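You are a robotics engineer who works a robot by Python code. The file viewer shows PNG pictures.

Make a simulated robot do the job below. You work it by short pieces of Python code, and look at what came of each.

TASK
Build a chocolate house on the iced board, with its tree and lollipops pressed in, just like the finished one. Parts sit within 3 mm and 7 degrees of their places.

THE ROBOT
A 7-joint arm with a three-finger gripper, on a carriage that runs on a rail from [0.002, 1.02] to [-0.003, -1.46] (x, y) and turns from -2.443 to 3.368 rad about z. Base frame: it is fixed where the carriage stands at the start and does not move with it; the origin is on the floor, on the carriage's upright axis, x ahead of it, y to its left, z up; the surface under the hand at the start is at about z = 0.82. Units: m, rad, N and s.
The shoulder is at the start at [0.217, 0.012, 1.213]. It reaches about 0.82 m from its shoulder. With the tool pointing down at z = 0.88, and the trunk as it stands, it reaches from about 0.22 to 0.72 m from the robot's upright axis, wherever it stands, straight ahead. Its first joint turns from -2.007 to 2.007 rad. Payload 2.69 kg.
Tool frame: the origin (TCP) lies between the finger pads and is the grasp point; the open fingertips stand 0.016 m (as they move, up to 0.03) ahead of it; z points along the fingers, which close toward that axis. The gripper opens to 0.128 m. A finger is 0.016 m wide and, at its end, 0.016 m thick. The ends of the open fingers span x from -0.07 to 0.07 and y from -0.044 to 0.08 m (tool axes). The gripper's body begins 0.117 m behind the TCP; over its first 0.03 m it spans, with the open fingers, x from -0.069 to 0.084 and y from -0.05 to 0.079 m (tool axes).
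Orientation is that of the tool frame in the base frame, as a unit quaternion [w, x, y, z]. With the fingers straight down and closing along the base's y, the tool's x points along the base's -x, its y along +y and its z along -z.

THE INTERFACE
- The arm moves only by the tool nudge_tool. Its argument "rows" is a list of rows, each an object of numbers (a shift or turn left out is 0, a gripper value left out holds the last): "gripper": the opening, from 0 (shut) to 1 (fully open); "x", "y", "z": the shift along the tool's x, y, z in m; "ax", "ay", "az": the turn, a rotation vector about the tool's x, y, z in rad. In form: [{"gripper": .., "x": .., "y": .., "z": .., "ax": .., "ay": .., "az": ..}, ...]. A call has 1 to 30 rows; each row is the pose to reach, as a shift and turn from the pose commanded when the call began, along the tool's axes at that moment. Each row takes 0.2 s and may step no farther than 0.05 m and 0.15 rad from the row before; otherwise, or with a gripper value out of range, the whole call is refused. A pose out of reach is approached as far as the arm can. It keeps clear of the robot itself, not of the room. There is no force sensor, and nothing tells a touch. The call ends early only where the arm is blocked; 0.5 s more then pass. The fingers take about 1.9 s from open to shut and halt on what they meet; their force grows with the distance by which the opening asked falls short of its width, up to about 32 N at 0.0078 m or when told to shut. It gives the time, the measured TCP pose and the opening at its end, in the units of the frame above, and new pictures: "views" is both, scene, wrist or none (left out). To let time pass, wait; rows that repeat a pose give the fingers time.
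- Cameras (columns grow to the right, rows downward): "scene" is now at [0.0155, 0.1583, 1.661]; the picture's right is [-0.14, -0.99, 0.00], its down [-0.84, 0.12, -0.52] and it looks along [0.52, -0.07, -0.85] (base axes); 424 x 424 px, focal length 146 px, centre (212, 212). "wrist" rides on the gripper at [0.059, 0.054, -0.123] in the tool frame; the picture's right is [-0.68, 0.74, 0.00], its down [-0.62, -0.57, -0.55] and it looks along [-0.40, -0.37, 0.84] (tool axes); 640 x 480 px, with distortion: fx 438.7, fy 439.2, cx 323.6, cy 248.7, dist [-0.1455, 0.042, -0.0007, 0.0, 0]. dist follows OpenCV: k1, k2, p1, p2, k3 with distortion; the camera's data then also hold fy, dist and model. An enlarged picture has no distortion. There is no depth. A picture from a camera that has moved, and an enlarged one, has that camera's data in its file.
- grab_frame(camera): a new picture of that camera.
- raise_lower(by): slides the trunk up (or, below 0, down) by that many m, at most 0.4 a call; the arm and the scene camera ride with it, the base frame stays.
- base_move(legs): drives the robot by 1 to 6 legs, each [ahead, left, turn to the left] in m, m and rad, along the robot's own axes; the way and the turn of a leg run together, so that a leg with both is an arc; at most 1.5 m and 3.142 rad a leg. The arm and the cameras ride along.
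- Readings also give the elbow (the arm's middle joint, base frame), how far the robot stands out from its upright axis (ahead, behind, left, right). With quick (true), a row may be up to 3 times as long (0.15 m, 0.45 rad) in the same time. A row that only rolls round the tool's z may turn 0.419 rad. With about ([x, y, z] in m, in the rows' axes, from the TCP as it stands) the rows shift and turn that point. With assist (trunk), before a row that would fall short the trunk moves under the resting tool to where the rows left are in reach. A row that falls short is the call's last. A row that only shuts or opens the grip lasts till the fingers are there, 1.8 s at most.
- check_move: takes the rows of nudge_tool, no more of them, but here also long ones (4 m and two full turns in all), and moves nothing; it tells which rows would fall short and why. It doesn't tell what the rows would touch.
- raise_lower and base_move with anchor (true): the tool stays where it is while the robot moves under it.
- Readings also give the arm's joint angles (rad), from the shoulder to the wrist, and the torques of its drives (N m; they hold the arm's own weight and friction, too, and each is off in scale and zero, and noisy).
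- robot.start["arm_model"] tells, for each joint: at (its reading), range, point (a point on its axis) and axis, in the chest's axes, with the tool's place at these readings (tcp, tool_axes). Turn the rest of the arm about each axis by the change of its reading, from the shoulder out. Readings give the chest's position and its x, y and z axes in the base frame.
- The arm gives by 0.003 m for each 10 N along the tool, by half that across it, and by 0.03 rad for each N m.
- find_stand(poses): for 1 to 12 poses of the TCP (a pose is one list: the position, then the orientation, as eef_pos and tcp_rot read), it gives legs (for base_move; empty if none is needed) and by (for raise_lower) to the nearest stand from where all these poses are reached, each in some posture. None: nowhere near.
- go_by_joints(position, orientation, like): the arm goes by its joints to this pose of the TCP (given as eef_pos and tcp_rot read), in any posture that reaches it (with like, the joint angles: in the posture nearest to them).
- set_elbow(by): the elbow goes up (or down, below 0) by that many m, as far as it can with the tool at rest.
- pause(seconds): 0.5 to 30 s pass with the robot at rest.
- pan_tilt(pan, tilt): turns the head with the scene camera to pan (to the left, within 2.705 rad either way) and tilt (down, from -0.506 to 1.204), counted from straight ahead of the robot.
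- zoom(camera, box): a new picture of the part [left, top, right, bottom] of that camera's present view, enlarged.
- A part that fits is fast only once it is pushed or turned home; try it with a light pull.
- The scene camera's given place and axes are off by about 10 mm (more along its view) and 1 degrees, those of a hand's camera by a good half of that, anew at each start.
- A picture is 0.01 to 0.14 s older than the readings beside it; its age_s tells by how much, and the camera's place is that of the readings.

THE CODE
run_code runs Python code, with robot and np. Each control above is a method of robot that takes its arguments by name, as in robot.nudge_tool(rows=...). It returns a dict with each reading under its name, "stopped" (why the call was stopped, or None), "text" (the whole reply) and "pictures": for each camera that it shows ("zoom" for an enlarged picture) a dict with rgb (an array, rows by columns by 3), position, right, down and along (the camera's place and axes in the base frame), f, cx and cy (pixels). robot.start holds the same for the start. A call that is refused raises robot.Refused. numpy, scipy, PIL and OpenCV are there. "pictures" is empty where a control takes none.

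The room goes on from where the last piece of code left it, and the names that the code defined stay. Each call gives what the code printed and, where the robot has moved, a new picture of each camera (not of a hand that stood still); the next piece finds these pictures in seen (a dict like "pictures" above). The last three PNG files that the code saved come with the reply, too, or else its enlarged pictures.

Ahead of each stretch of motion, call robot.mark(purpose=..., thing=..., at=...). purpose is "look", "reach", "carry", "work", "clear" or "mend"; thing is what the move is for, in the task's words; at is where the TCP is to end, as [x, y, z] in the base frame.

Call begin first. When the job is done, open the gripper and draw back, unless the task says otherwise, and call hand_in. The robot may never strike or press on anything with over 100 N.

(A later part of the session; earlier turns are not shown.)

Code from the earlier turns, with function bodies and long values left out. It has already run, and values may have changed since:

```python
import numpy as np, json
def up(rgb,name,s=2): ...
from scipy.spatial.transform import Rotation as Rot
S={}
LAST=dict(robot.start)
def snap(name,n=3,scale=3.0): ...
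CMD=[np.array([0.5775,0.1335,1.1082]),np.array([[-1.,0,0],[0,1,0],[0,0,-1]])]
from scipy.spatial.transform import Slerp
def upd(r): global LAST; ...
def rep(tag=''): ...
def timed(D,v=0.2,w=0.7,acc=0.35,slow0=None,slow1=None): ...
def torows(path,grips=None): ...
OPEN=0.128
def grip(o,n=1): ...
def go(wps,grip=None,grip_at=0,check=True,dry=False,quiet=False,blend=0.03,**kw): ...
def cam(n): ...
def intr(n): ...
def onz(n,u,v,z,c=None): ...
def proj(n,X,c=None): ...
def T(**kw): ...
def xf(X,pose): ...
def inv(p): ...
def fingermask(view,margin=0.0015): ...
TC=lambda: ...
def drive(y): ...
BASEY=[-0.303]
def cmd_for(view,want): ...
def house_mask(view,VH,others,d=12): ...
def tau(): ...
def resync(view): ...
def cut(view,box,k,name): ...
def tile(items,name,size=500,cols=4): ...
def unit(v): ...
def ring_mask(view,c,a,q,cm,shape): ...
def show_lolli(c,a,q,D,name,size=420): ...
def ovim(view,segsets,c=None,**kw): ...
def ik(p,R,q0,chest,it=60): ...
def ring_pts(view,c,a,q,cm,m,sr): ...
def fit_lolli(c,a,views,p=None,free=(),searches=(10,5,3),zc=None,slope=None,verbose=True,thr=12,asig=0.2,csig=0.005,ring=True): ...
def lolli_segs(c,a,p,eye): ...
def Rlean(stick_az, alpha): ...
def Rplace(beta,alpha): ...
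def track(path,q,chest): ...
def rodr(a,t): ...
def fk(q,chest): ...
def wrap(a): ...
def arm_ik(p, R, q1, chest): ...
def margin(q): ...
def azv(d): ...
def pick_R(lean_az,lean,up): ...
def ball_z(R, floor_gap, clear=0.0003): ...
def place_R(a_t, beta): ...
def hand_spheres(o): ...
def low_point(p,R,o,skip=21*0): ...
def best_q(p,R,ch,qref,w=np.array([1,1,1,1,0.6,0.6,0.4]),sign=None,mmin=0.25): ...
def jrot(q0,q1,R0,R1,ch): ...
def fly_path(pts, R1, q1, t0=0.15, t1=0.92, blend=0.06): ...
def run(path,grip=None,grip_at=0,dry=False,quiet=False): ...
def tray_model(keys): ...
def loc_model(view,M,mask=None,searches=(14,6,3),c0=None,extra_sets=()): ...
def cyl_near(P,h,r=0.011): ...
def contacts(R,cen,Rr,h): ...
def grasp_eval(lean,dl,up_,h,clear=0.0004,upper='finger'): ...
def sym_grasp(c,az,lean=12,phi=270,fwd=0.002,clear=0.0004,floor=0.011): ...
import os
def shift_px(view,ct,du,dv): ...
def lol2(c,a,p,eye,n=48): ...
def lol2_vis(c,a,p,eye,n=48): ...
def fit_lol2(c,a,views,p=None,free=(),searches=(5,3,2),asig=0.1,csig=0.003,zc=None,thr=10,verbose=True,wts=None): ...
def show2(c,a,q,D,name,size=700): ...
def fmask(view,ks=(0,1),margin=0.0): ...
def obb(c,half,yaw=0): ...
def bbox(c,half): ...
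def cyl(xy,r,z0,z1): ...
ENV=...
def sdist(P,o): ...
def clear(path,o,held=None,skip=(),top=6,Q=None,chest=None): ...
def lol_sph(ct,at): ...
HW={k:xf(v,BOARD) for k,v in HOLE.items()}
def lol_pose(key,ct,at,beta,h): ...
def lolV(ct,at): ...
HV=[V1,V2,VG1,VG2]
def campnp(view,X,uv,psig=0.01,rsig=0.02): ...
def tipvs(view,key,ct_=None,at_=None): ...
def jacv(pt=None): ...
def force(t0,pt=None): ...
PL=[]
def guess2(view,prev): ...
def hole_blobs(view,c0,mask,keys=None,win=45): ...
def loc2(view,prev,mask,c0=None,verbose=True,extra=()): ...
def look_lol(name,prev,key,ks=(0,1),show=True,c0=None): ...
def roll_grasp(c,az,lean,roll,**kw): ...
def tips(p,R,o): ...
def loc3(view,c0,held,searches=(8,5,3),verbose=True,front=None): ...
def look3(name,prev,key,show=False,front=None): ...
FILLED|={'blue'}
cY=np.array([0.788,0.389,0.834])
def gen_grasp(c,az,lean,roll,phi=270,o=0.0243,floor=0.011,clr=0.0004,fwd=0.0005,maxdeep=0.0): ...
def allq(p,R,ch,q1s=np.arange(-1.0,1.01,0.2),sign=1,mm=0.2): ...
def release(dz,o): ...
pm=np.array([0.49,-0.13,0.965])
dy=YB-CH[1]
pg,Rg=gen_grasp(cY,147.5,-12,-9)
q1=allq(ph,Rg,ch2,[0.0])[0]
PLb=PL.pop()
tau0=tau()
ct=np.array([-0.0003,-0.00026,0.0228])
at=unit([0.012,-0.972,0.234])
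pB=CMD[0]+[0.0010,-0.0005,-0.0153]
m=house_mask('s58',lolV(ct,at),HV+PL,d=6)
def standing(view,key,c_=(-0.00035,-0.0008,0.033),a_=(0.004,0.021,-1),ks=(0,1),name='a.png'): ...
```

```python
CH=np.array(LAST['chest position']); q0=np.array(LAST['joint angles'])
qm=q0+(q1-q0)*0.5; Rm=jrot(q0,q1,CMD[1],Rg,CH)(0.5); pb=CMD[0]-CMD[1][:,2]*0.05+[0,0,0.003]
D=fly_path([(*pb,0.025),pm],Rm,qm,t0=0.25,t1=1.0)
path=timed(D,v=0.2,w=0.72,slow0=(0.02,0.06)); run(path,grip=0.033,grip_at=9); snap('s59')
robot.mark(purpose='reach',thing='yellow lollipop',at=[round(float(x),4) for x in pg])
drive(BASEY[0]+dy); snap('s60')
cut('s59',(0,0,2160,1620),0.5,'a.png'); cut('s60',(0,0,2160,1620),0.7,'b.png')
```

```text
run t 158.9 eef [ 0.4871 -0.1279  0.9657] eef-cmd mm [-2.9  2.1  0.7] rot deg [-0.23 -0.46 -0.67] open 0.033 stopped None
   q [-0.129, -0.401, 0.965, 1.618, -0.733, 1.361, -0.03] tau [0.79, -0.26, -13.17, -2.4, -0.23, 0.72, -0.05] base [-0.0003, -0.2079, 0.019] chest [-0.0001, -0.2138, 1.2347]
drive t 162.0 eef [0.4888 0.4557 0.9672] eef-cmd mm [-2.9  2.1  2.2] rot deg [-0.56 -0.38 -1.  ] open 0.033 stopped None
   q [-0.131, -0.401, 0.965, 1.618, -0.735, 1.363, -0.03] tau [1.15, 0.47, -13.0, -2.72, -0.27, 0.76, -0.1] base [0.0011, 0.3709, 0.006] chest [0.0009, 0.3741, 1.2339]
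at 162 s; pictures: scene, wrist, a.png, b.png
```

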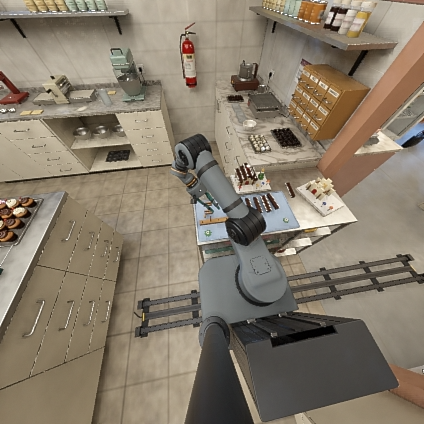

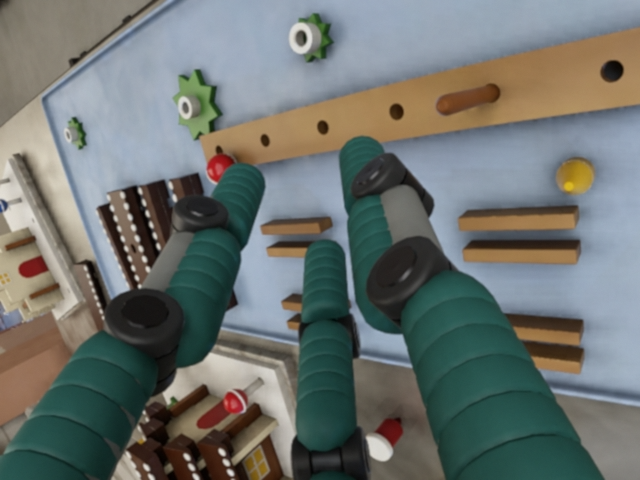

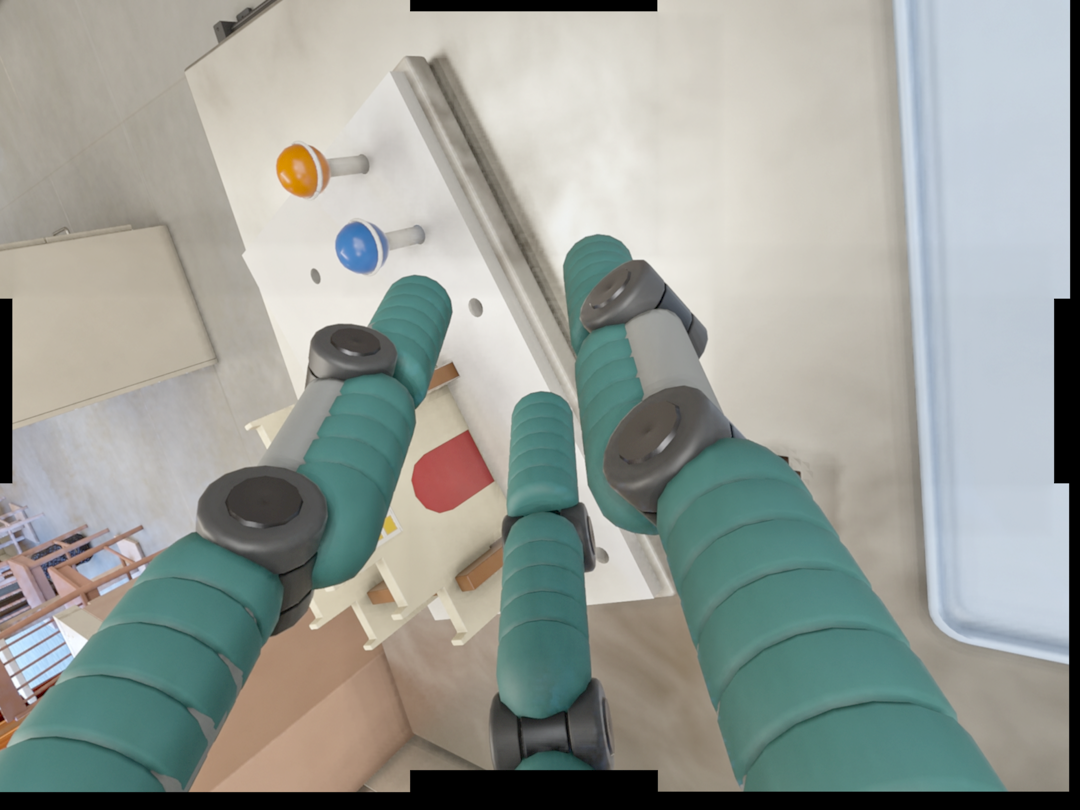

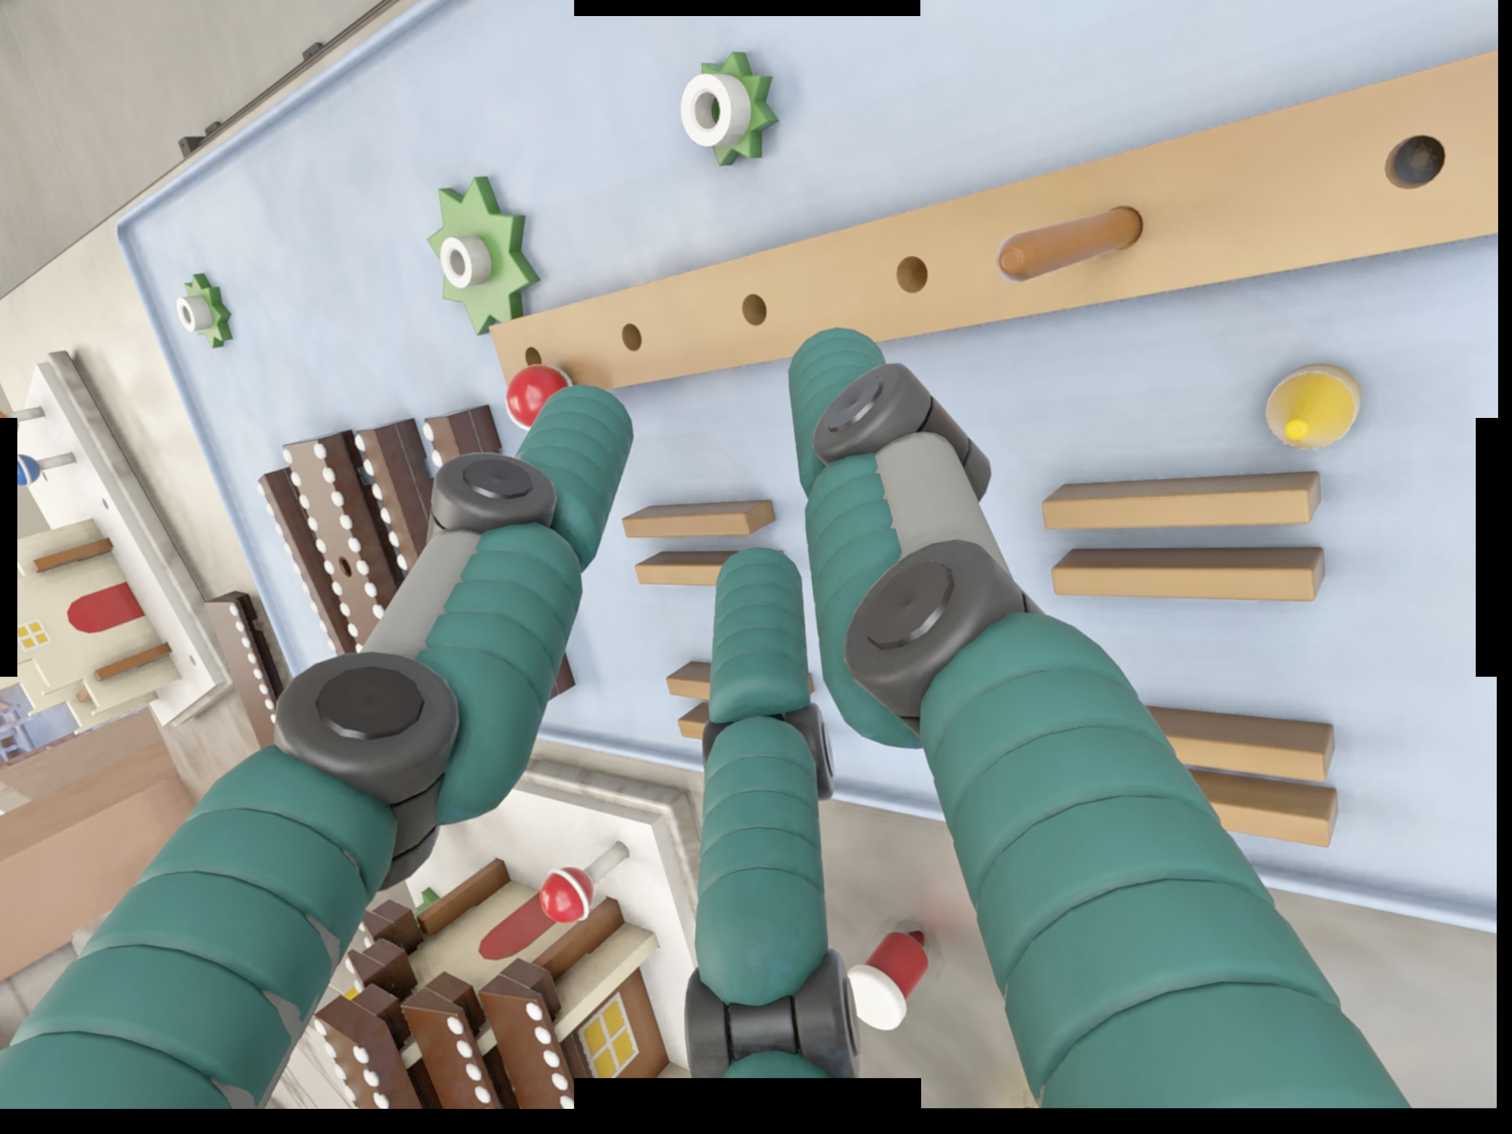

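```python
resync('s60'); v='s60'; k=1/0.7
for nm,(u,w),z in [('c2 top',(1044,501),0.8375),('c2',(1046,529),0.8375),('c2',(1311,522),0.8375),('c2',(1311,489),0.8375),('c2 bot',(1319,472),0.8275),('c2bot',(1064,485),0.8275),('c3',(1329,845),0.8375),('c3',(1330,810),0.8375),('c3',(1326,744),0.8375),('c0',(746,534),0.8375),('c0b',(774,516),0.8275),('c1',(812,690),0.8275),('rim',(1400,915),0.8335),('rim',(900,805),0.8335),('trunkbase',(1119,228),0.8456),('tipbase',(1314,405),0.829),('hole',(912,274),0.8456),('hole',(754,309),0.8456),('hole',(631,337),0.8456),('hole',(533,359),0.8456),('hole',(1415,161),0.8456),('rackc',(490,325),0.8456)]:
    print(nm,np.round(onz(v,u*k,w*k,z),4))
print('trunk top',T(s60=(1011*k,262*k),s46=(728*k,459*k)))
CH=np.array(LAST['chest position']); q0=np.array(LAST['joint angles'])
pg,Rg=gen_grasp(cY,147.5,-12,-9); ph=pg-Rg[:,2]*0.03; q1=allq(ph,Rg,CH,[0.0])[0]; print(q1)
D=fly_path([(0.62,0.43,0.965,0.05),(*(pg-Rg[:,2]*0.075),0.04),ph],Rg,q1,t0=0.0,t1=0.85)
path=timed(D,v=0.18,w=0.72,slow1=(0.015,0.05))
run(path,dry=True); qe,e,Q=track(path,q0,CH); clear(path,0.033,Q=Q,chest=CH,top=8)
c=robot.check_move(rows=torows(path[::2]+[(ph,Rg),(pg,Rg)])); print(c['text'])
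```

```text
c2 top [0.5238 0.4494 0.8375]
c2 [0.5316 0.4488 0.8375]
c2 [0.5317 0.5099 0.8375]
c2 [0.524  0.5104 0.8375]
c2 bot [0.5231 0.5106 0.8275]
c2bot [0.5225 0.4513 0.8275]
c3 [0.6165 0.509  0.8375]
c3 [0.6063 0.5098 0.8375]
c3 [0.5879 0.5099 0.8375]
c0 [0.5303 0.3442 0.8375]
c0b [0.5274 0.3496 0.8275]
c1 [0.5936 0.3483 0.8275]
rim [0.6365 0.5226 0.8335]
rim [0.6319 0.3802 0.8335]
trunkbase [0.4604 0.4789 0.8456]
tipbase [0.5072 0.5107 0.829 ]
hole [0.4598 0.4275 0.8456]
hole [0.4593 0.3753 0.8456]
hole [0.4589 0.323  0.8456]
hole [0.4585 0.2709 0.8456]
hole [0.4607 0.5315 0.8456]
rackc [0.4431 0.2522 0.8456]
trunk top (array([0.4608, 0.4802, 0.9076]), array([0.05, 0.05]))
[ 0.     -0.0194  1.2782  1.0098 -0.1553  0.688   1.9801]
24 rows; every row is in reach | my ik err 0.0 end q [-0.01 -0.01  1.28  1.01 -0.15  0.69  1.98] min|q6| 0.65 margin 0.96 max step [0.02 0.03 0.08 0.12 0.04 0.06 0.12]
  clear: hand-yellow 11 (row 23, z22), hand-tray 23 (row 23, z22), hand-table 28 (row 23, z22), hand-trunk 30 (row 0, z22), hand-chim 35 (row 23, z-13), hand-fin 48 (row 23, z-150), hand-rack 84 (row 0, z22), hand-tip 88 (row 2, z22)
every row is in reach
at 162 s; pictures: scene, wrist
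```

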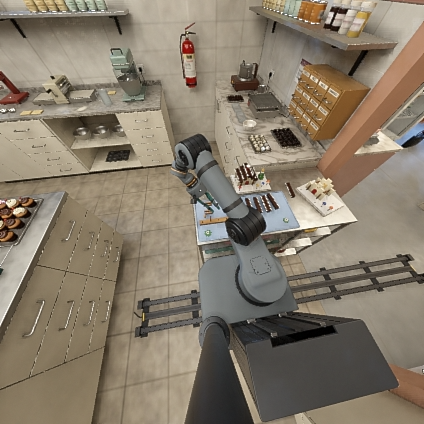

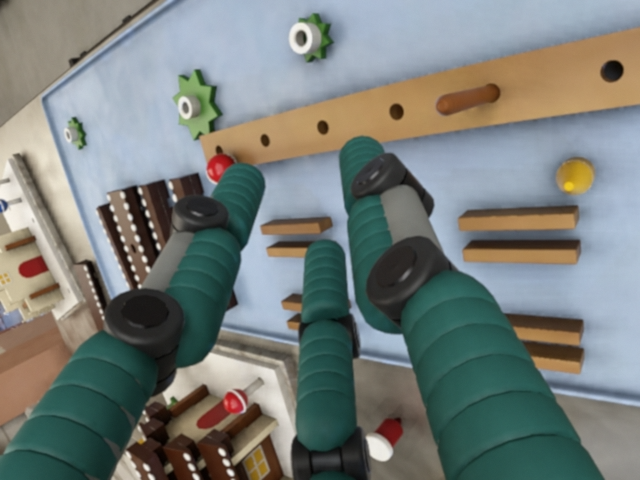

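```python
run(path); snap('s61'); cut('s61',(0,0,2160,1620),0.6,'b.png')
cY1,aY1,q,D=fit_lol2(cY,azv(147.5),{'s61':(cam('s61'),fingermask('s61',0.0005))},searches=(25,12,6,3,2),zc=0.8338); show2(cY1,aY1,q,D,'a.png',600)
```

```text
run t 167.3 eef [0.7723 0.3881 0.8866] eef-cmd mm [-1.5 -0.2  0.8] rot deg [0.29 0.11 0.18] open 0.033 stopped None
   q [-0.028, 0.026, 1.279, 1.005, -0.141, 0.696, 1.951] tau [0.17, 0.27, -16.84, -5.07, 0.13, -0.54, -0.01] base [0.0011, 0.3704, 0.006] chest [-0.0008, 0.3724, 1.2339]
n 25 med 0.0 c [788.  389.  833.8] a [-0.8434  0.5373  0.    ] az 147.5 el 0.0 tip [753.65 410.88 833.8 ] sd [3.   3.   0.22 4.   4.  ]
at 168 s; pictures: scene, wrist, b.png, a.png
```

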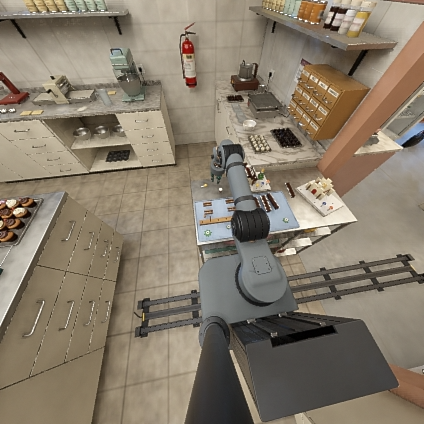

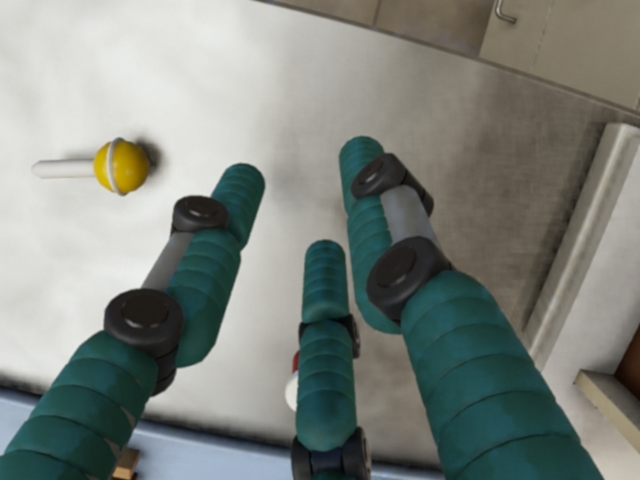

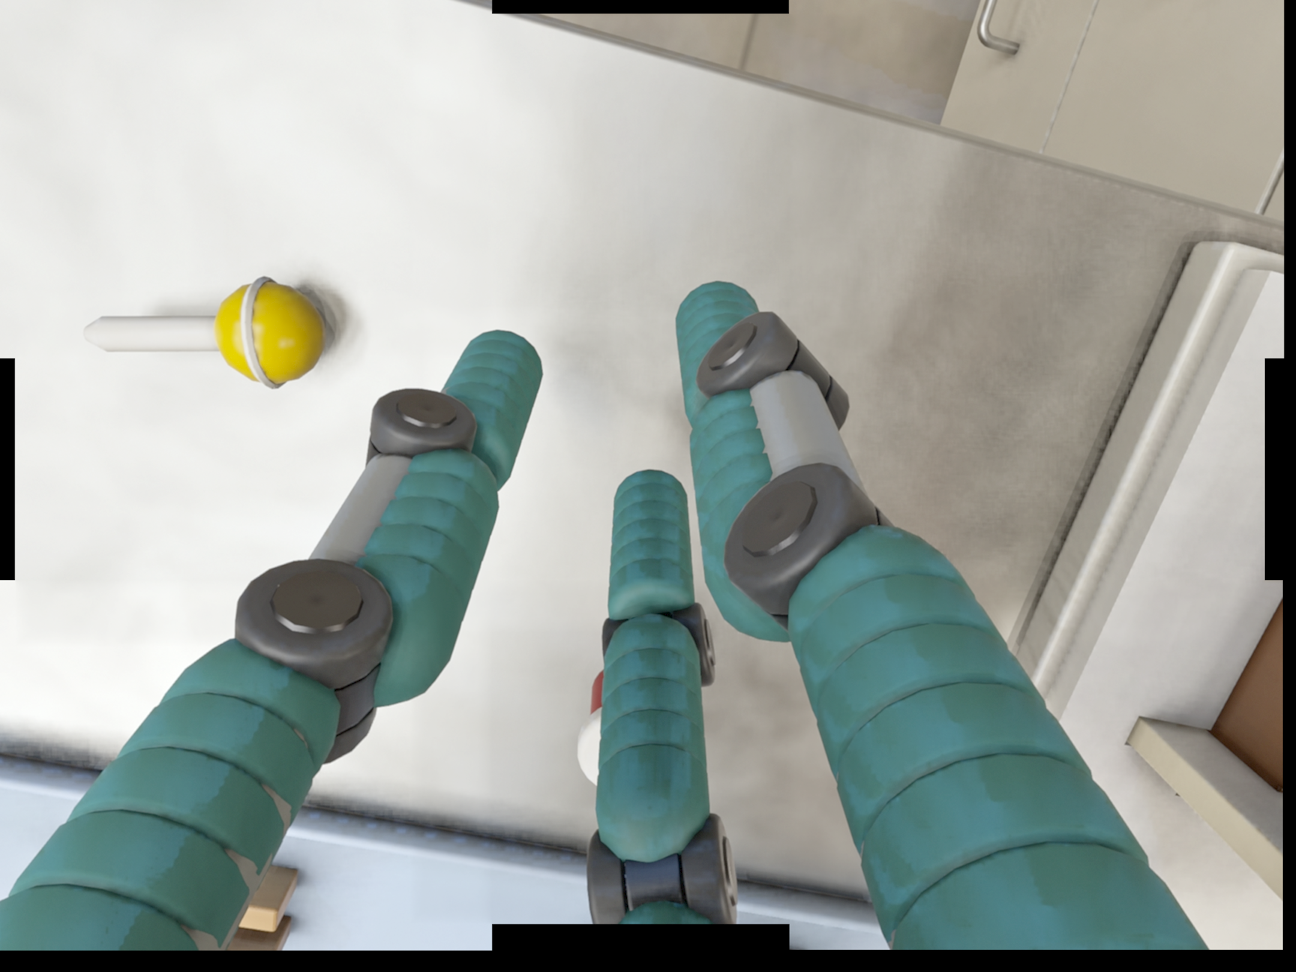

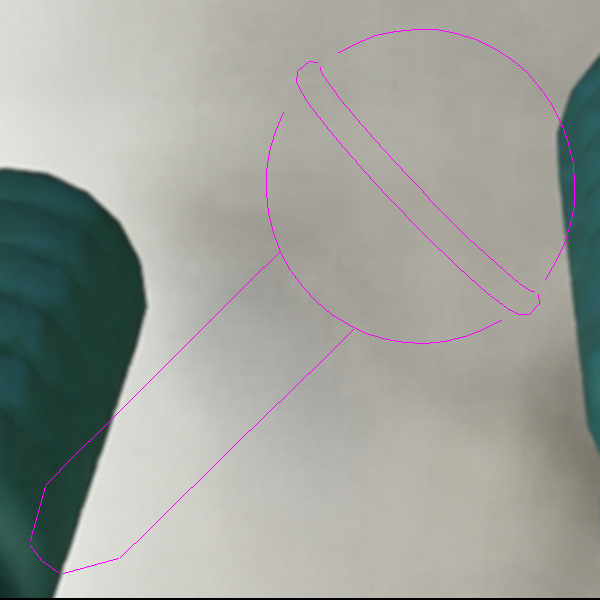

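```python
v='s61'; k=1/0.6
c0=onz(v,270*k,332*k,0.834); t0=onz(v,85*k,333*k,0.83); print(c0,t0,np.linalg.norm(c0-t0))
cY1,aY1,q,D=fit_lol2(c0,t0-c0,{v:(cam(v),fingermask(v,0.0005))},searches=(10,6,3,2),zc=0.8338); show2(cY1,aY1,q,D,'b.png',600)
mid=(cY+cY1)/2; it=[]
for w in S:
    cm=cam(w); u=proj(w,mid)
    if (mid-cm[0])@cm[1][:,2]>0 and -100<u[0]<2260 and -100<u[1]<1720: it.append((w,int(u[0]),int(u[1]),int(intr(w)[0]*0.1/((mid-cm[0])@cm[1][:,2]))))
print(it); tile(it,'a.png',size=320,cols=5)
```

```text
[0.7701 0.4692 0.834 ] [0.7594 0.5117 0.83  ] 0.044059324989694636
n 256 med 0.34 c [769.8  469.14 833.71] a [-0.2315  0.9728 -0.0039] az 103.4 el -0.2 tip [760.37 508.76 833.55] sd [0.05 0.08 0.18 0.05 0.08] 
[('s1', 1727, 545, 319), ('s2', 1613, 1217, 341), ('s3', 1783, 1469, 439), ('s4', 1783, 1469, 439), ('s5', 1621, 1131, 327), ('s10', 1075, 1227, 328), ('s11', 1092, 1555, 413), ('s18', 1034, 1011, 339), ('s19', 1031, 1237, 411), ('s25', 1578, 896, 352), ('s26', 1705, 1137, 437), ('s27', 594, 1671, 173), ('s34', 70, 1111, 254), ('s60', 1565, 1694, 402), ('s61', 753, 557, 725)]
at 168 s; pictures: b.png, a.png
```

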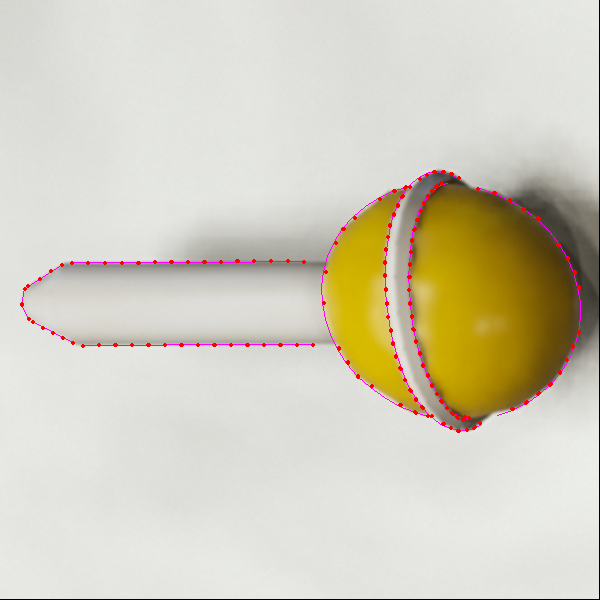

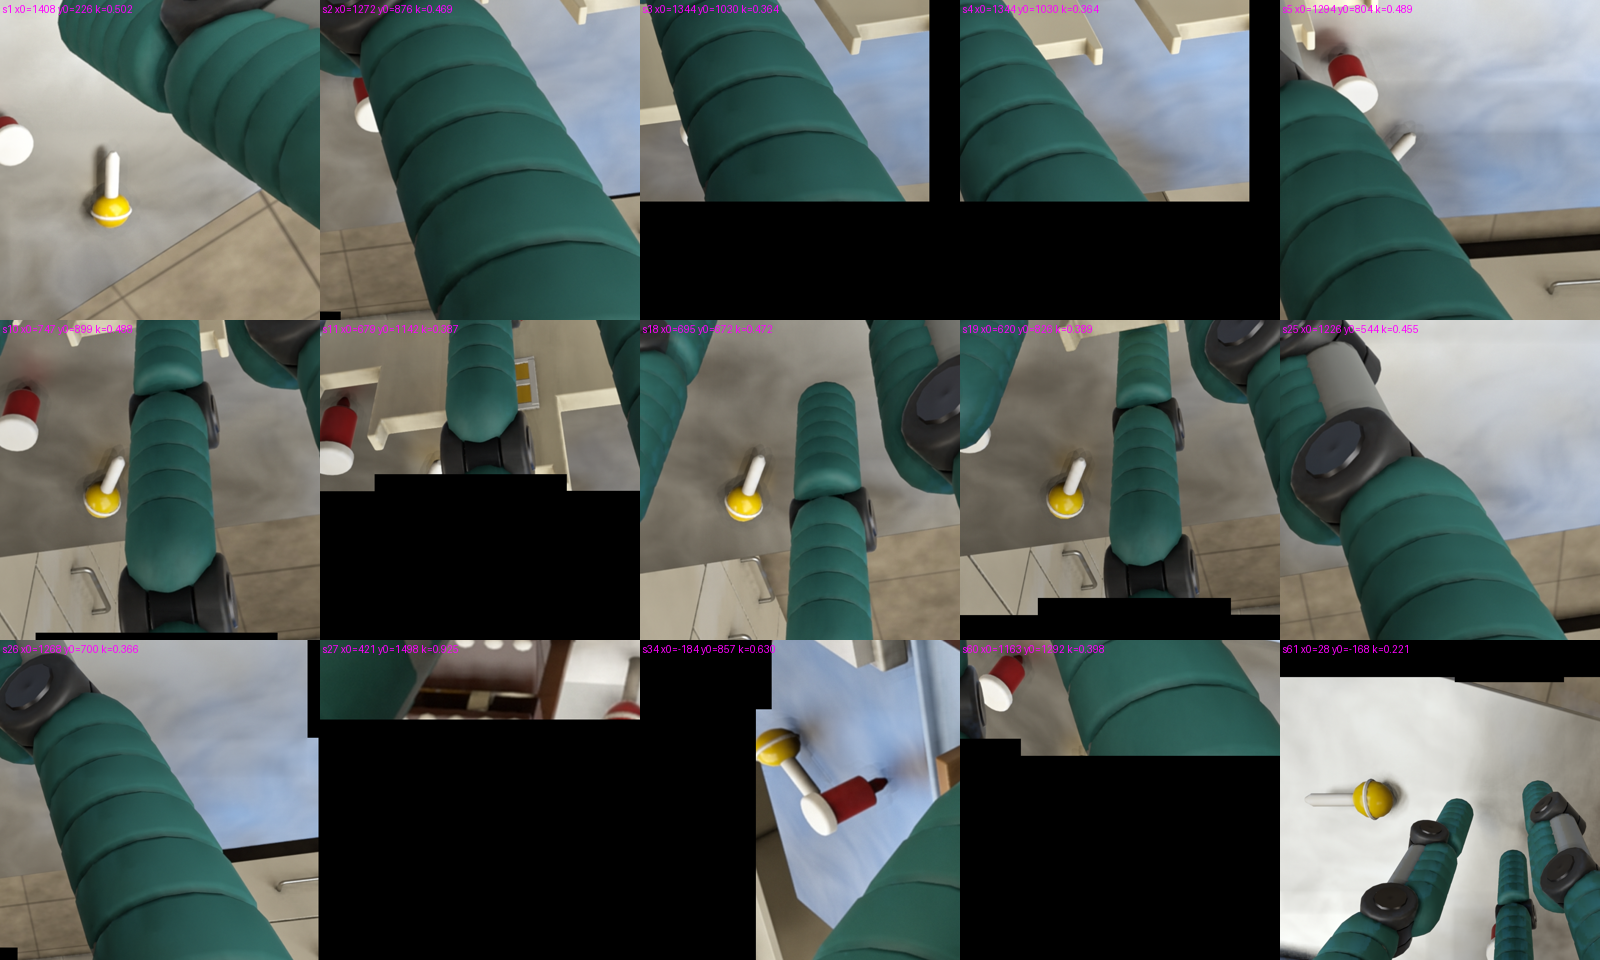

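```python
import glob
fs=sorted(glob.glob('/workdir/runs/start0/*'),key=os.path.getmtime); print(len(fs),fs[-14:],os.getcwd())
snap('s62'); cY2,aY2,q,D=fit_lol2(cY1,aY1,{'s62':(cam('s62'),fingermask('s62',0.0005))},searches=(10,6,3,2),zc=0.8338)
print(proj('s60',cY),proj('s60',cY1),proj('s46',cY),proj('s46',cY1))
cut('s60',(1200,1300,1800,1620),2,'a.png')
z=robot.zoom(camera='scene',box=[185,160,255,230])['pictures']['zoom']; up(z['rgb'],'b.png',2)
```

```text
40 ['/workdir/runs/start0/z2.png', '/workdir/runs/start0/c2.png', '/workdir/runs/start0/c3.png', '/workdir/runs/start0/ov2.png', '/workdir/runs/start0/t.png', '/workdir/runs/start0/l3.png', '/workdir/runs/start0/s34.png', '/workdir/runs/start0/l2.png', '/workdir/runs/start0/c1.png', '/workdir/runs/start0/ov.png', '/workdir/runs/start0/l1.png', '/workdir/runs/start0/pics', '/workdir/runs/start0/b.png', '/workdir/runs/start0/a.png'] /workdir/runs/start0
n 250 med 0.31 c [769.69 469.26 833.53] a [-0.2313  0.9729 -0.0025] az 103.4 el -0.1 tip [760.27 508.88 833.43] sd [0.05 0.09 0.19 0.04 0.08] 
[1420.4175 1656.4986] [1737.0571 1739.5682] [1176.7245 1881.7554] [1458.7079 1956.6017]
at 168 s; pictures: a.png, b.png
```

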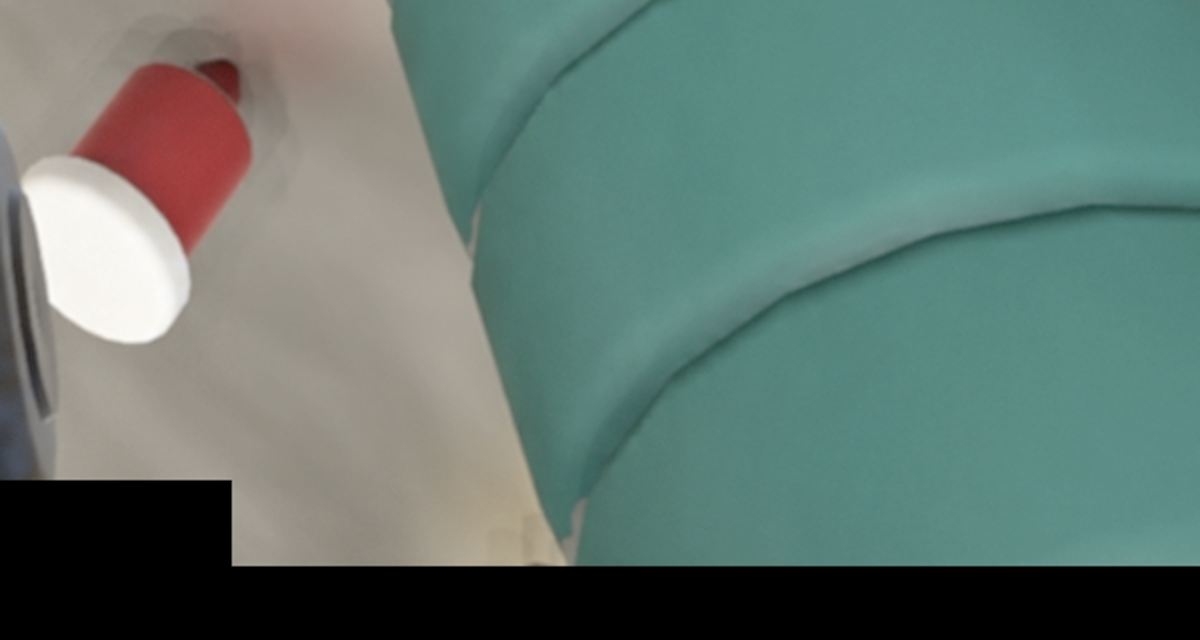

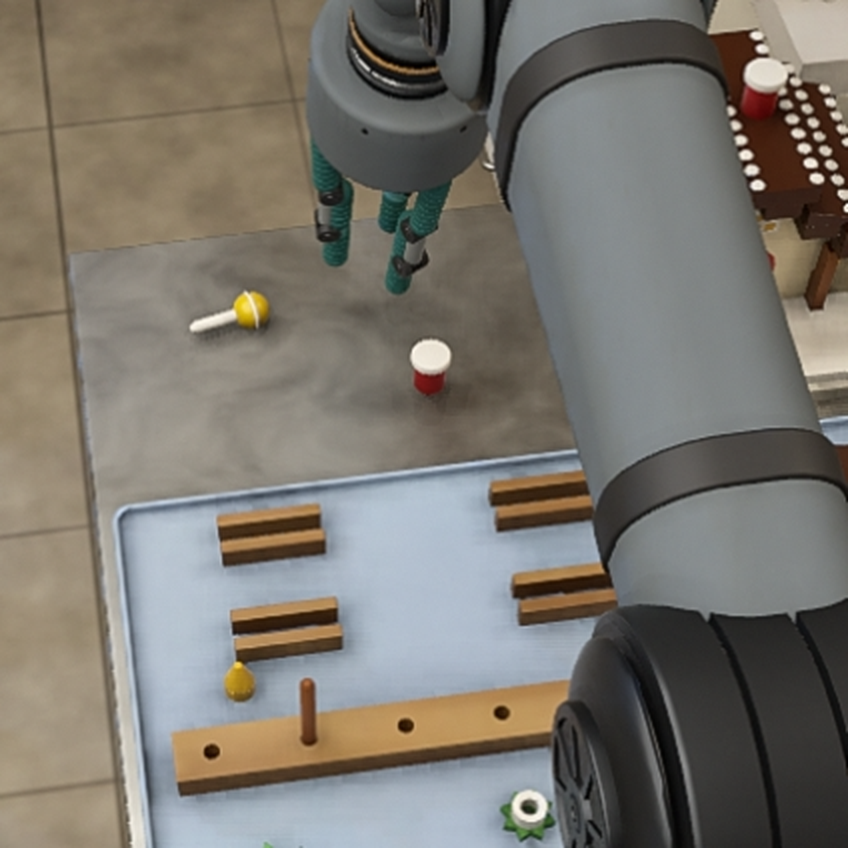

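```python
print(proj('s60',cY+azv(147.5)*0.0407))
print(np.round(tips(np.array(LAST['eef_pos']),CMD[1],0.033),4))
print([ (np.round(p,3).tolist(), round(float(tips(p,R,0.033)[:,2].min()-0.008),3)) for p,R in path])
print(LAST['text'][:1500])
```

```text
[1479.7206 1588.5802]
[[0.7978 0.3749 0.8703]
 [0.7794 0.4129 0.8661]
 [0.7568 0.3776 0.8595]]
[([0.494, 0.455, 0.965], 0.93), ([0.506, 0.452, 0.965], 0.929), ([0.523, 0.449, 0.965], 0.929), ([0.539, 0.446, 0.965], 0.928), ([0.554, 0.443, 0.965], 0.928), ([0.567, 0.44, 0.965], 0.928), ([0.58, 0.438, 0.965], 0.928), ([0.592, 0.435, 0.964], 0.928), ([0.604, 0.432, 0.964], 0.927), ([0.616, 0.43, 0.962], 0.927), ([0.627, 0.427, 0.961], 0.927), ([0.639, 0.424, 0.959], 0.926), ([0.65, 0.421, 0.957], 0.925), ([0.662, 0.418, 0.955], 0.923), ([0.673, 0.414, 0.952], 0.92), ([0.685, 0.411, 0.949], 0.917), ([0.698, 0.407, 0.946], 0.914), ([0.711, 0.403, 0.942], 0.91), ([0.726, 0.398, 0.938], 0.905), ([0.742, 0.394, 0.933], 0.898), ([0.762, 0.389, 0.919], 0.884), ([0.77, 0.388, 0.902], 0.866), ([0.772, 0.388, 0.892], 0.857), ([0.774, 0.388, 0.886], 0.851)]
clock: 167.3
eef_pos: [0.7723, 0.3881, 0.8866]
tcp_rot: [0.051, 0.873, 0.471, 0.119]
opening: 0.033
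joint angles: [-0.028, 0.026, 1.279, 1.005, -0.141, 0.696, 1.951]
joint torques: [0.17, 0.27, -16.84, -5.07, 0.13, -0.54, -0.01]
elbow: [0.5026, 0.3823, 1.2849]
joints allow a turn about the tool's z of: [1.222, -5.061]
trunk travel left (down, up): [-0.851, 0.139]
robot x, y, heading: [0.0011, 0.3704, 0.006]
stands out: [0.833, 0.218, 0.859, 2.043]
chest position: [-0.0008, 0.3724, 1.2339]
chest axes: [[1.0, 0.0045, 0.0001], [-0.0045, 1.0, 0.0], [-0.0001, 0.0, 1.0]]
head pan, tilt: [-0.138, 1.021]
at 168 s; pictures: none, as the robot has not moved
```

```python
def jtimed(D,v=0.2,w=0.7,qlim=(0.4,0.4,0.35,0.4,0.65,0.65,0.75),acc=0.35,slow0=None,slow1=None):
    # as timed(), with each joint's speed limited too
    P=np.array([d[0] for d in D]); RR=Rot.from_matrix(np.array([d[1] for d in D]))
    dp=np.linalg.norm(np.diff(P,axis=0),axis=1); da=(RR[1:]*RR[:-1].inv()).magnitude(); ds=np.maximum(dp,da*v/w)
    keep=np.r_[True,ds>1e-9]; P=P[keep]; RR=RR[keep]; ds=ds[ds>1e-9]; s=np.r_[0,np.cumsum(ds)]
    idx=np.unique(np.searchsorted(s,np.linspace(0,s[-1],50)).clip(0,len(s)-1))
    _,_,Q=track([(P[i],RR[int(i)].as_matrix()) for i in idx],np.array(LAST['joint angles']),np.array(LAST['chest position']))
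    rate=(np.abs(np.diff(Q,axis=0))/np.array(qlim)).max(1)/np.diff(s[idx]); lim=np.minimum(v,np.interp(s,(s[idx][1:]+s[idx][:-1])/2,1/np.maximum(rate,1e-6)))
    if slow0: m=np.linalg.norm(P-P[0],axis=1)<slow0[0]; lim[m]=np.minimum(lim[m],slow0[1])
    if slow1: m=np.linalg.norm(P-P[-1],axis=1)<slow1[0]; lim[m]=np.minimum(lim[m],slow1[1])
    lim[0]=lim[-1]=0
    for i in range(1,len(s)): lim[i]=min(lim[i],np.sqrt(lim[i-1]**2+2*acc*ds[i-1]))
    for i in range(len(s)-2,-1,-1): lim[i]=min(lim[i],np.sqrt(lim[i+1]**2+2*acc*ds[i]))
    T_=np.r_[0,np.cumsum(2*ds/(lim[1:]+lim[:-1]))]; n=max(1,int(np.ceil(T_[-1]/0.2))); tt=np.linspace(0,T_[-1],n+1)[1:]; tt[-1]=T_[-1]
    return list(zip(np.stack([np.interp(tt,T_,P[:,k]) for k in range(3)],1),Slerp(T_,RR)(tt).as_matrix()))
cY=(cY1+cY2)/2; ENV['yellow']=obb(cY+azv(103.4)*0.0145,(0.027,0.012,0.0115),103.4)
CH=np.array(LAST['chest position']); q0=np.array(LAST['joint angles'])
for lean,roll in((12,-15),(13,-17),(14,-19),(12,-19)):
    p,R=gen_grasp(cY,103.4,lean,roll,fwd=0.001); print(lean,roll,np.round(R[:,2],2),'ball',np.round(xf(cY,inv((p,R)))*1e3,1),'tips',np.round(tips(p,R,0.033)[:,2]-0.008-0.8226,4),[np.round(q,2).tolist() for q in allq(p,R,CH,[0.0])])
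pg,Rg=gen_grasp(cY,103.4,13,-18,fwd=0.001); ph=pg-Rg[:,2]*0.035; q1=allq(ph,Rg,CH,[0.0])[0]
D=fly_path([(*((CMD[0]+ph)/2+[-0.005,-0.005,0.022]),0.04),ph],Rg,q1,t0=0.05,t1=0.9)
path=jtimed(D,v=0.08,w=0.5,slow1=(0.015,0.03)); run(path,dry=True); qe,e,Q=track(path,q0,CH); clear(path,0.033,Q=Q,chest=CH,top=5)
print(robot.check_move(rows=torows(path+[(pg,Rg)]))['text'])
```

```text
12 -15 [ 0.2   0.26 -0.94] ball [ 0.   1.  22.7] tips [-0.0011  0.0118  0.0008] [[0.0, -0.04, 1.44, 0.8, 0.17, 0.84, 2.42]]
13 -17 [ 0.22  0.28 -0.93] ball [ 0.  1. 23.] tips [-0.0011  0.013   0.0006] [[0.0, -0.02, 1.4, 0.9, 0.29, 0.75, 2.34]]
14 -19 [ 0.25  0.31 -0.92] ball [-0.   1.  23.3] tips [-0.0012  0.0141  0.0003] [[0.0, -0.01, 1.38, 0.98, 0.41, 0.68, 2.24]]
12 -19 [ 0.26  0.28 -0.92] ball [-0.   1.  22.7] tips [-0.0011  0.0131 -0.0007] [[0.0, -0.03, 1.36, 1.02, 0.38, 0.63, 2.3]]
12 rows; every row is in reach | my ik err 0.0 end q [-0.06  0.08  1.26  1.11  0.37  0.69  2.24] min|q6| 0.69 margin 0.76 max step [0.01 0.01 0.02 0.02 0.06 0.01 0.03]
  clear: hand-yellow 17 (row 11, z22), hand-tray 26 (row 11, z22), hand-table 31 (row 11, z22), hand-chim 36 (row 0, z-13), hand-fin 53 (row 0, z-150)
every row is in reach
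at 168 s; pictures: scene, wrist
```

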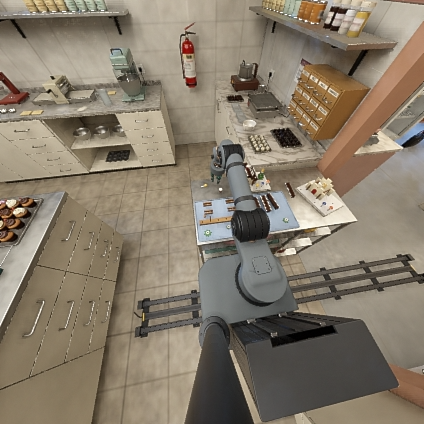

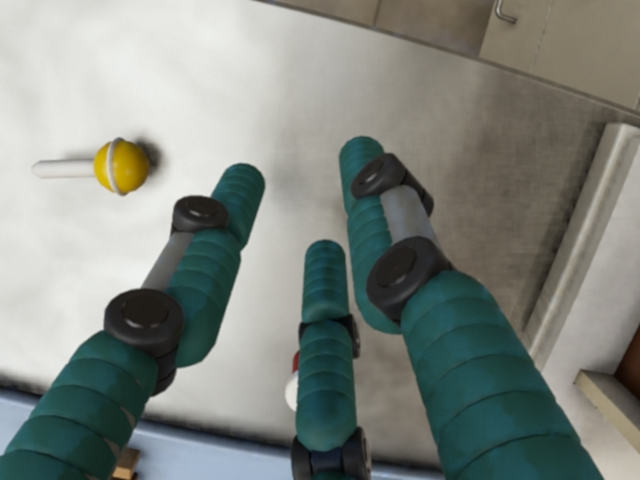

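```python
robot.mark(purpose='reach',thing='yellow lollipop',at=[round(float(x),4) for x in pg])
run(path); snap('s63'); cut('s63',(0,0,2160,1620),0.4,'b.png')
def fit_multi(c,a,view,cm,mask,zc=None,r=10,**kw):
    best=None; f=intr(view)[0]; dd=(c-cm[0])@cm[1][:,2]
    for du,dv in[(0,0)]+[(r*np.cos(t),r*np.sin(t)) for t in np.arange(6)*np.pi/3]:
        ci=c+cm[1]@np.array([du,dv,0])*dd/f
        o=fit_lol2(ci,a,{view:(cm,mask)},searches=(7,4,2),zc=zc,verbose=False,**kw); n=len(o[3][0][3])
        if best is None or n>best[0]: best=(n,o)
    return fit_lol2(best[1][0],best[1][1],{view:(cm,mask)},searches=(3,2),zc=zc,**kw)
cY3,aY3,q,D=fit_multi(cY,azv(103.4),'s63',cam('s63'),fingermask('s63',0.0005),zc=0.8336); show2(cY3,aY3,q,D,'a.png',500)
```

```text
run t 170.3 eef [0.7563 0.4524 0.8888] eef-cmd mm [ 0.8 -1.   1.2] rot deg [-0.01  0.06 -0.13] open 0.033 stopped None
   q [-0.065, 0.096, 1.25, 1.127, 0.38, 0.688, 2.229] tau [-0.24, 0.11, -16.41, -5.35, 0.28, 0.0, -0.02] base [0.0011, 0.3704, 0.006] chest [-0.0007, 0.3724, 1.2339]
n 227 med 0.41 c [771.34 468.86 833.19] a [-0.2297  0.9728 -0.0296] az 103.3 el -1.7 tip [761.98 508.48 831.99] sd [0.03 0.14 0.23 0.1  0.18]
at 170 s; pictures: scene, wrist, b.png, a.png
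```

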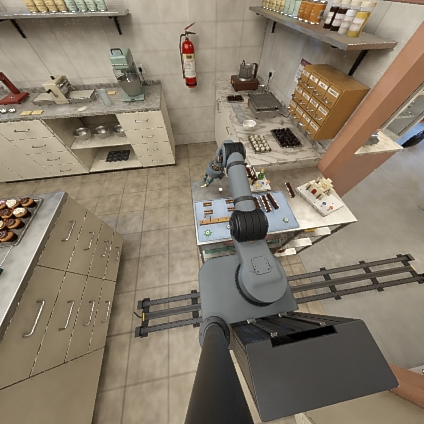

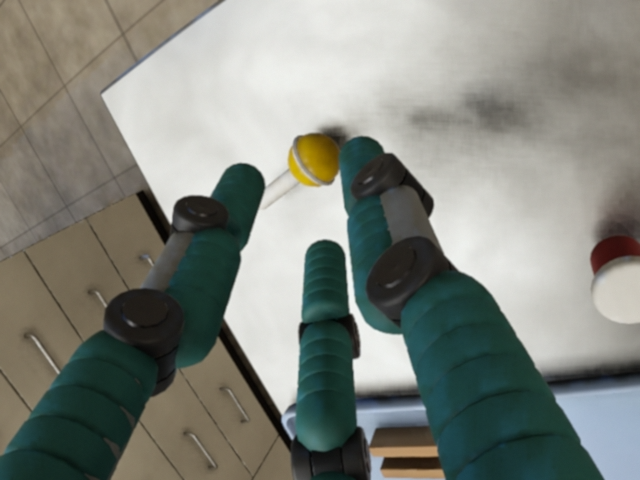

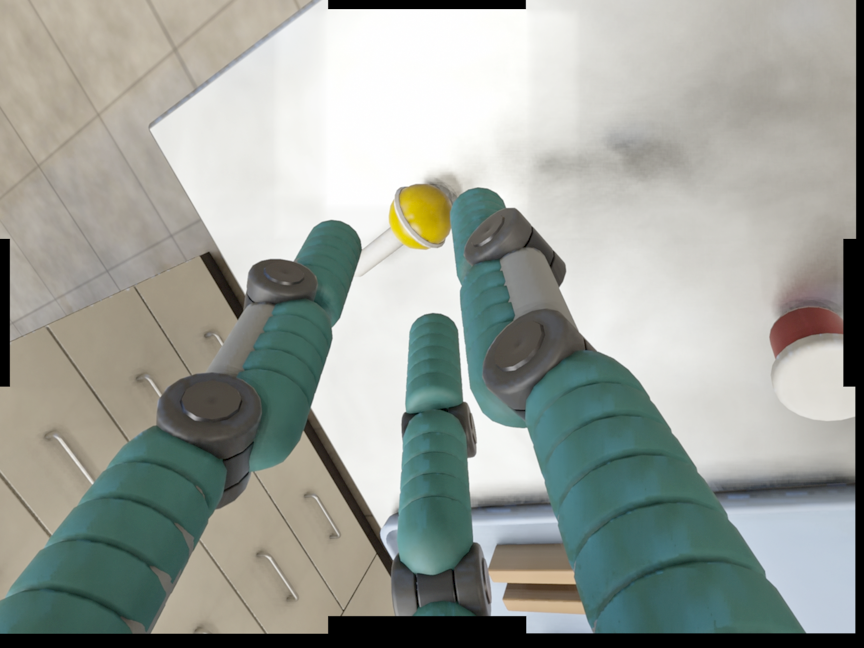

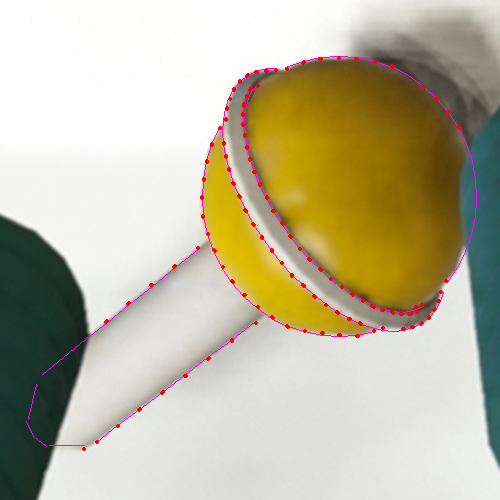

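```python
pg,Rg=gen_grasp(cY3+[0,0,0.0002],103.3,13,-18,fwd=0.001); v='s63'
cg=cmd_for(v,(pg-Rg[:,2]*0.0027,Rg)); cm_=cmd_for(v,(pg-Rg[:,2]*0.022,Rg))
go([(cm_[0],cm_[1],0.005),cg],v=0.04,slow1=(0.008,0.015)); snap('s64')
ci=xf(cY3,inv((pg-Rg[:,2]*0.0027,Rg))); ai=Rg.T@azv(103.3); print(ci*1e3,ai)
c8,a8,q,D=fit_multi(ci,ai,'s64',TC(),fmask('s64',(0,1),0.0003)); show2(c8,a8,q,D,'a.png',600); print(force(tau()*0+np.array([-0.24,0.11,-16.41,-5.35,0.28,0.0,-0.02])))
```

```text
go t 172.0 eef [0.7627 0.4621 0.8566] eef-cmd mm [-1.9 -0.6  0.9] rot deg [0.09 0.12 0.02] open 0.033 stopped None
   q [-0.07, 0.08, 1.379, 0.97, 0.351, 0.707, 2.269] tau [0.15, 0.52, -17.0, -5.01, 0.43, -0.18, -0.12] base [0.0011, 0.3704, 0.006] chest [-0.0007, 0.3725, 1.2339]
[-0.0618  1.0172 25.899 ] [-0.     -0.9744  0.225 ]
n 214 med 0.33 c [-0.2   1.73 25.34] a [-0.0078 -0.9675  0.2526] az -90.5 el 14.6 tip [ -0.52 -37.68  35.63] sd [0.08 0.09 0.23 0.1  0.12] 
[ 0.6  0.8 -1.3]
at 172 s; pictures: scene, wrist, a.png
```

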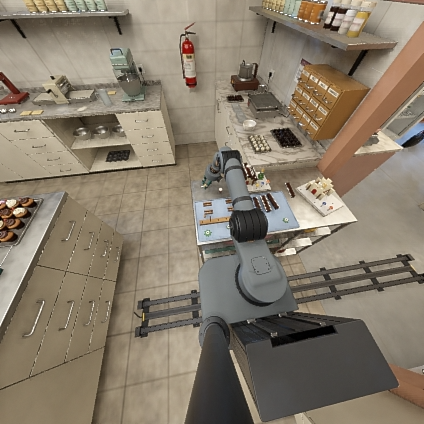

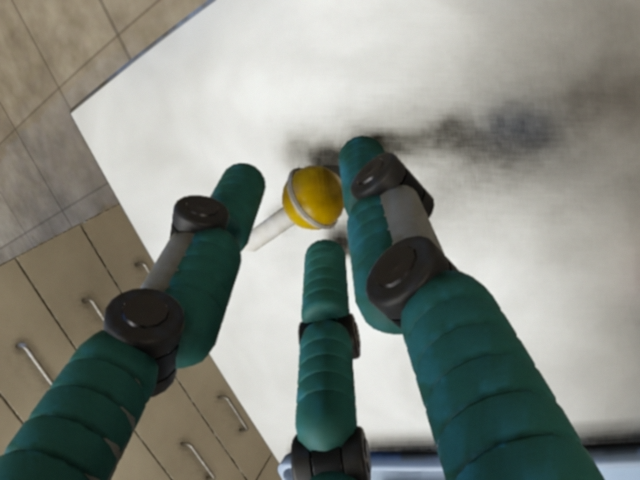

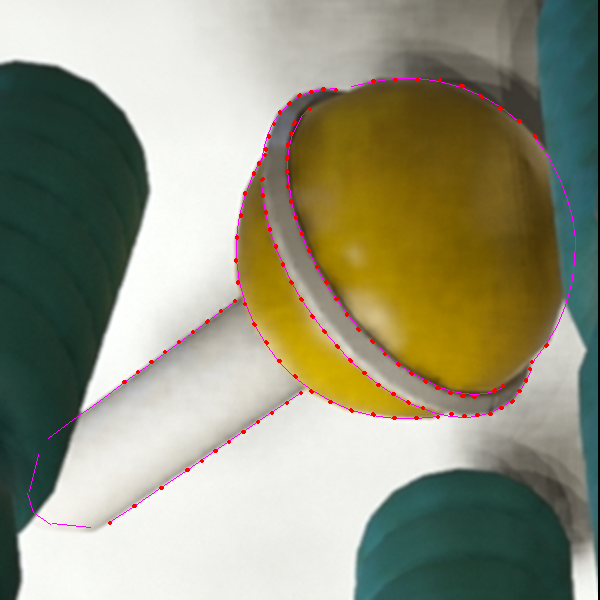

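```python
def close_on(dt,o1=0.028,o2=0.0145):
    pn=CMD[0]+CMD[1]@np.array(dt); path=[((CMD[0]+pn)/2,CMD[1])]+[(pn,CMD[1])]*5; t0=tau()
    r=robot.nudge_tool(rows=torows(path,[o1/OPEN,None,None,o2/OPEN,None,None])); CMD[0]=pn; upd(r); rep('close'); print(force(t0))
close_on([0,0.0010,0.0019]); snap('s65')
c9,a9,q,D=fit_multi(np.array([-0.0005,-0.0002,0.0235]),[0,-0.967,0.255],'s65',TC(),fmask('s65',(0,1),0.0),r=5); show2(c9,a9,q,D,'a.png',600)
```

```text
close t 173.8 eef [0.7642 0.4624 0.8548] eef-cmd mm [-1.1  0.1  1. ] rot deg [0.09 0.12 0.02] open 0.0243 stopped None
   q [-0.068, 0.08, 1.386, 0.958, 0.347, 0.712, 2.269] tau [0.54, 0.24, -16.42, -4.94, 0.3, -0.08, -0.03] base [0.0011, 0.3704, 0.006] chest [-0.0007, 0.3725, 1.2339]
[-0.  -0.2  1. ]
n 176 med 0.43 c [-0.84 -0.49 23.99] a [-0.068  -0.9411  0.3313] az -94.1 el 19.4 tip [ -3.61 -38.82  37.48] sd [0.08 0.12 0.27 0.12 0.14]
at 174 s; pictures: scene, wrist, a.png
```

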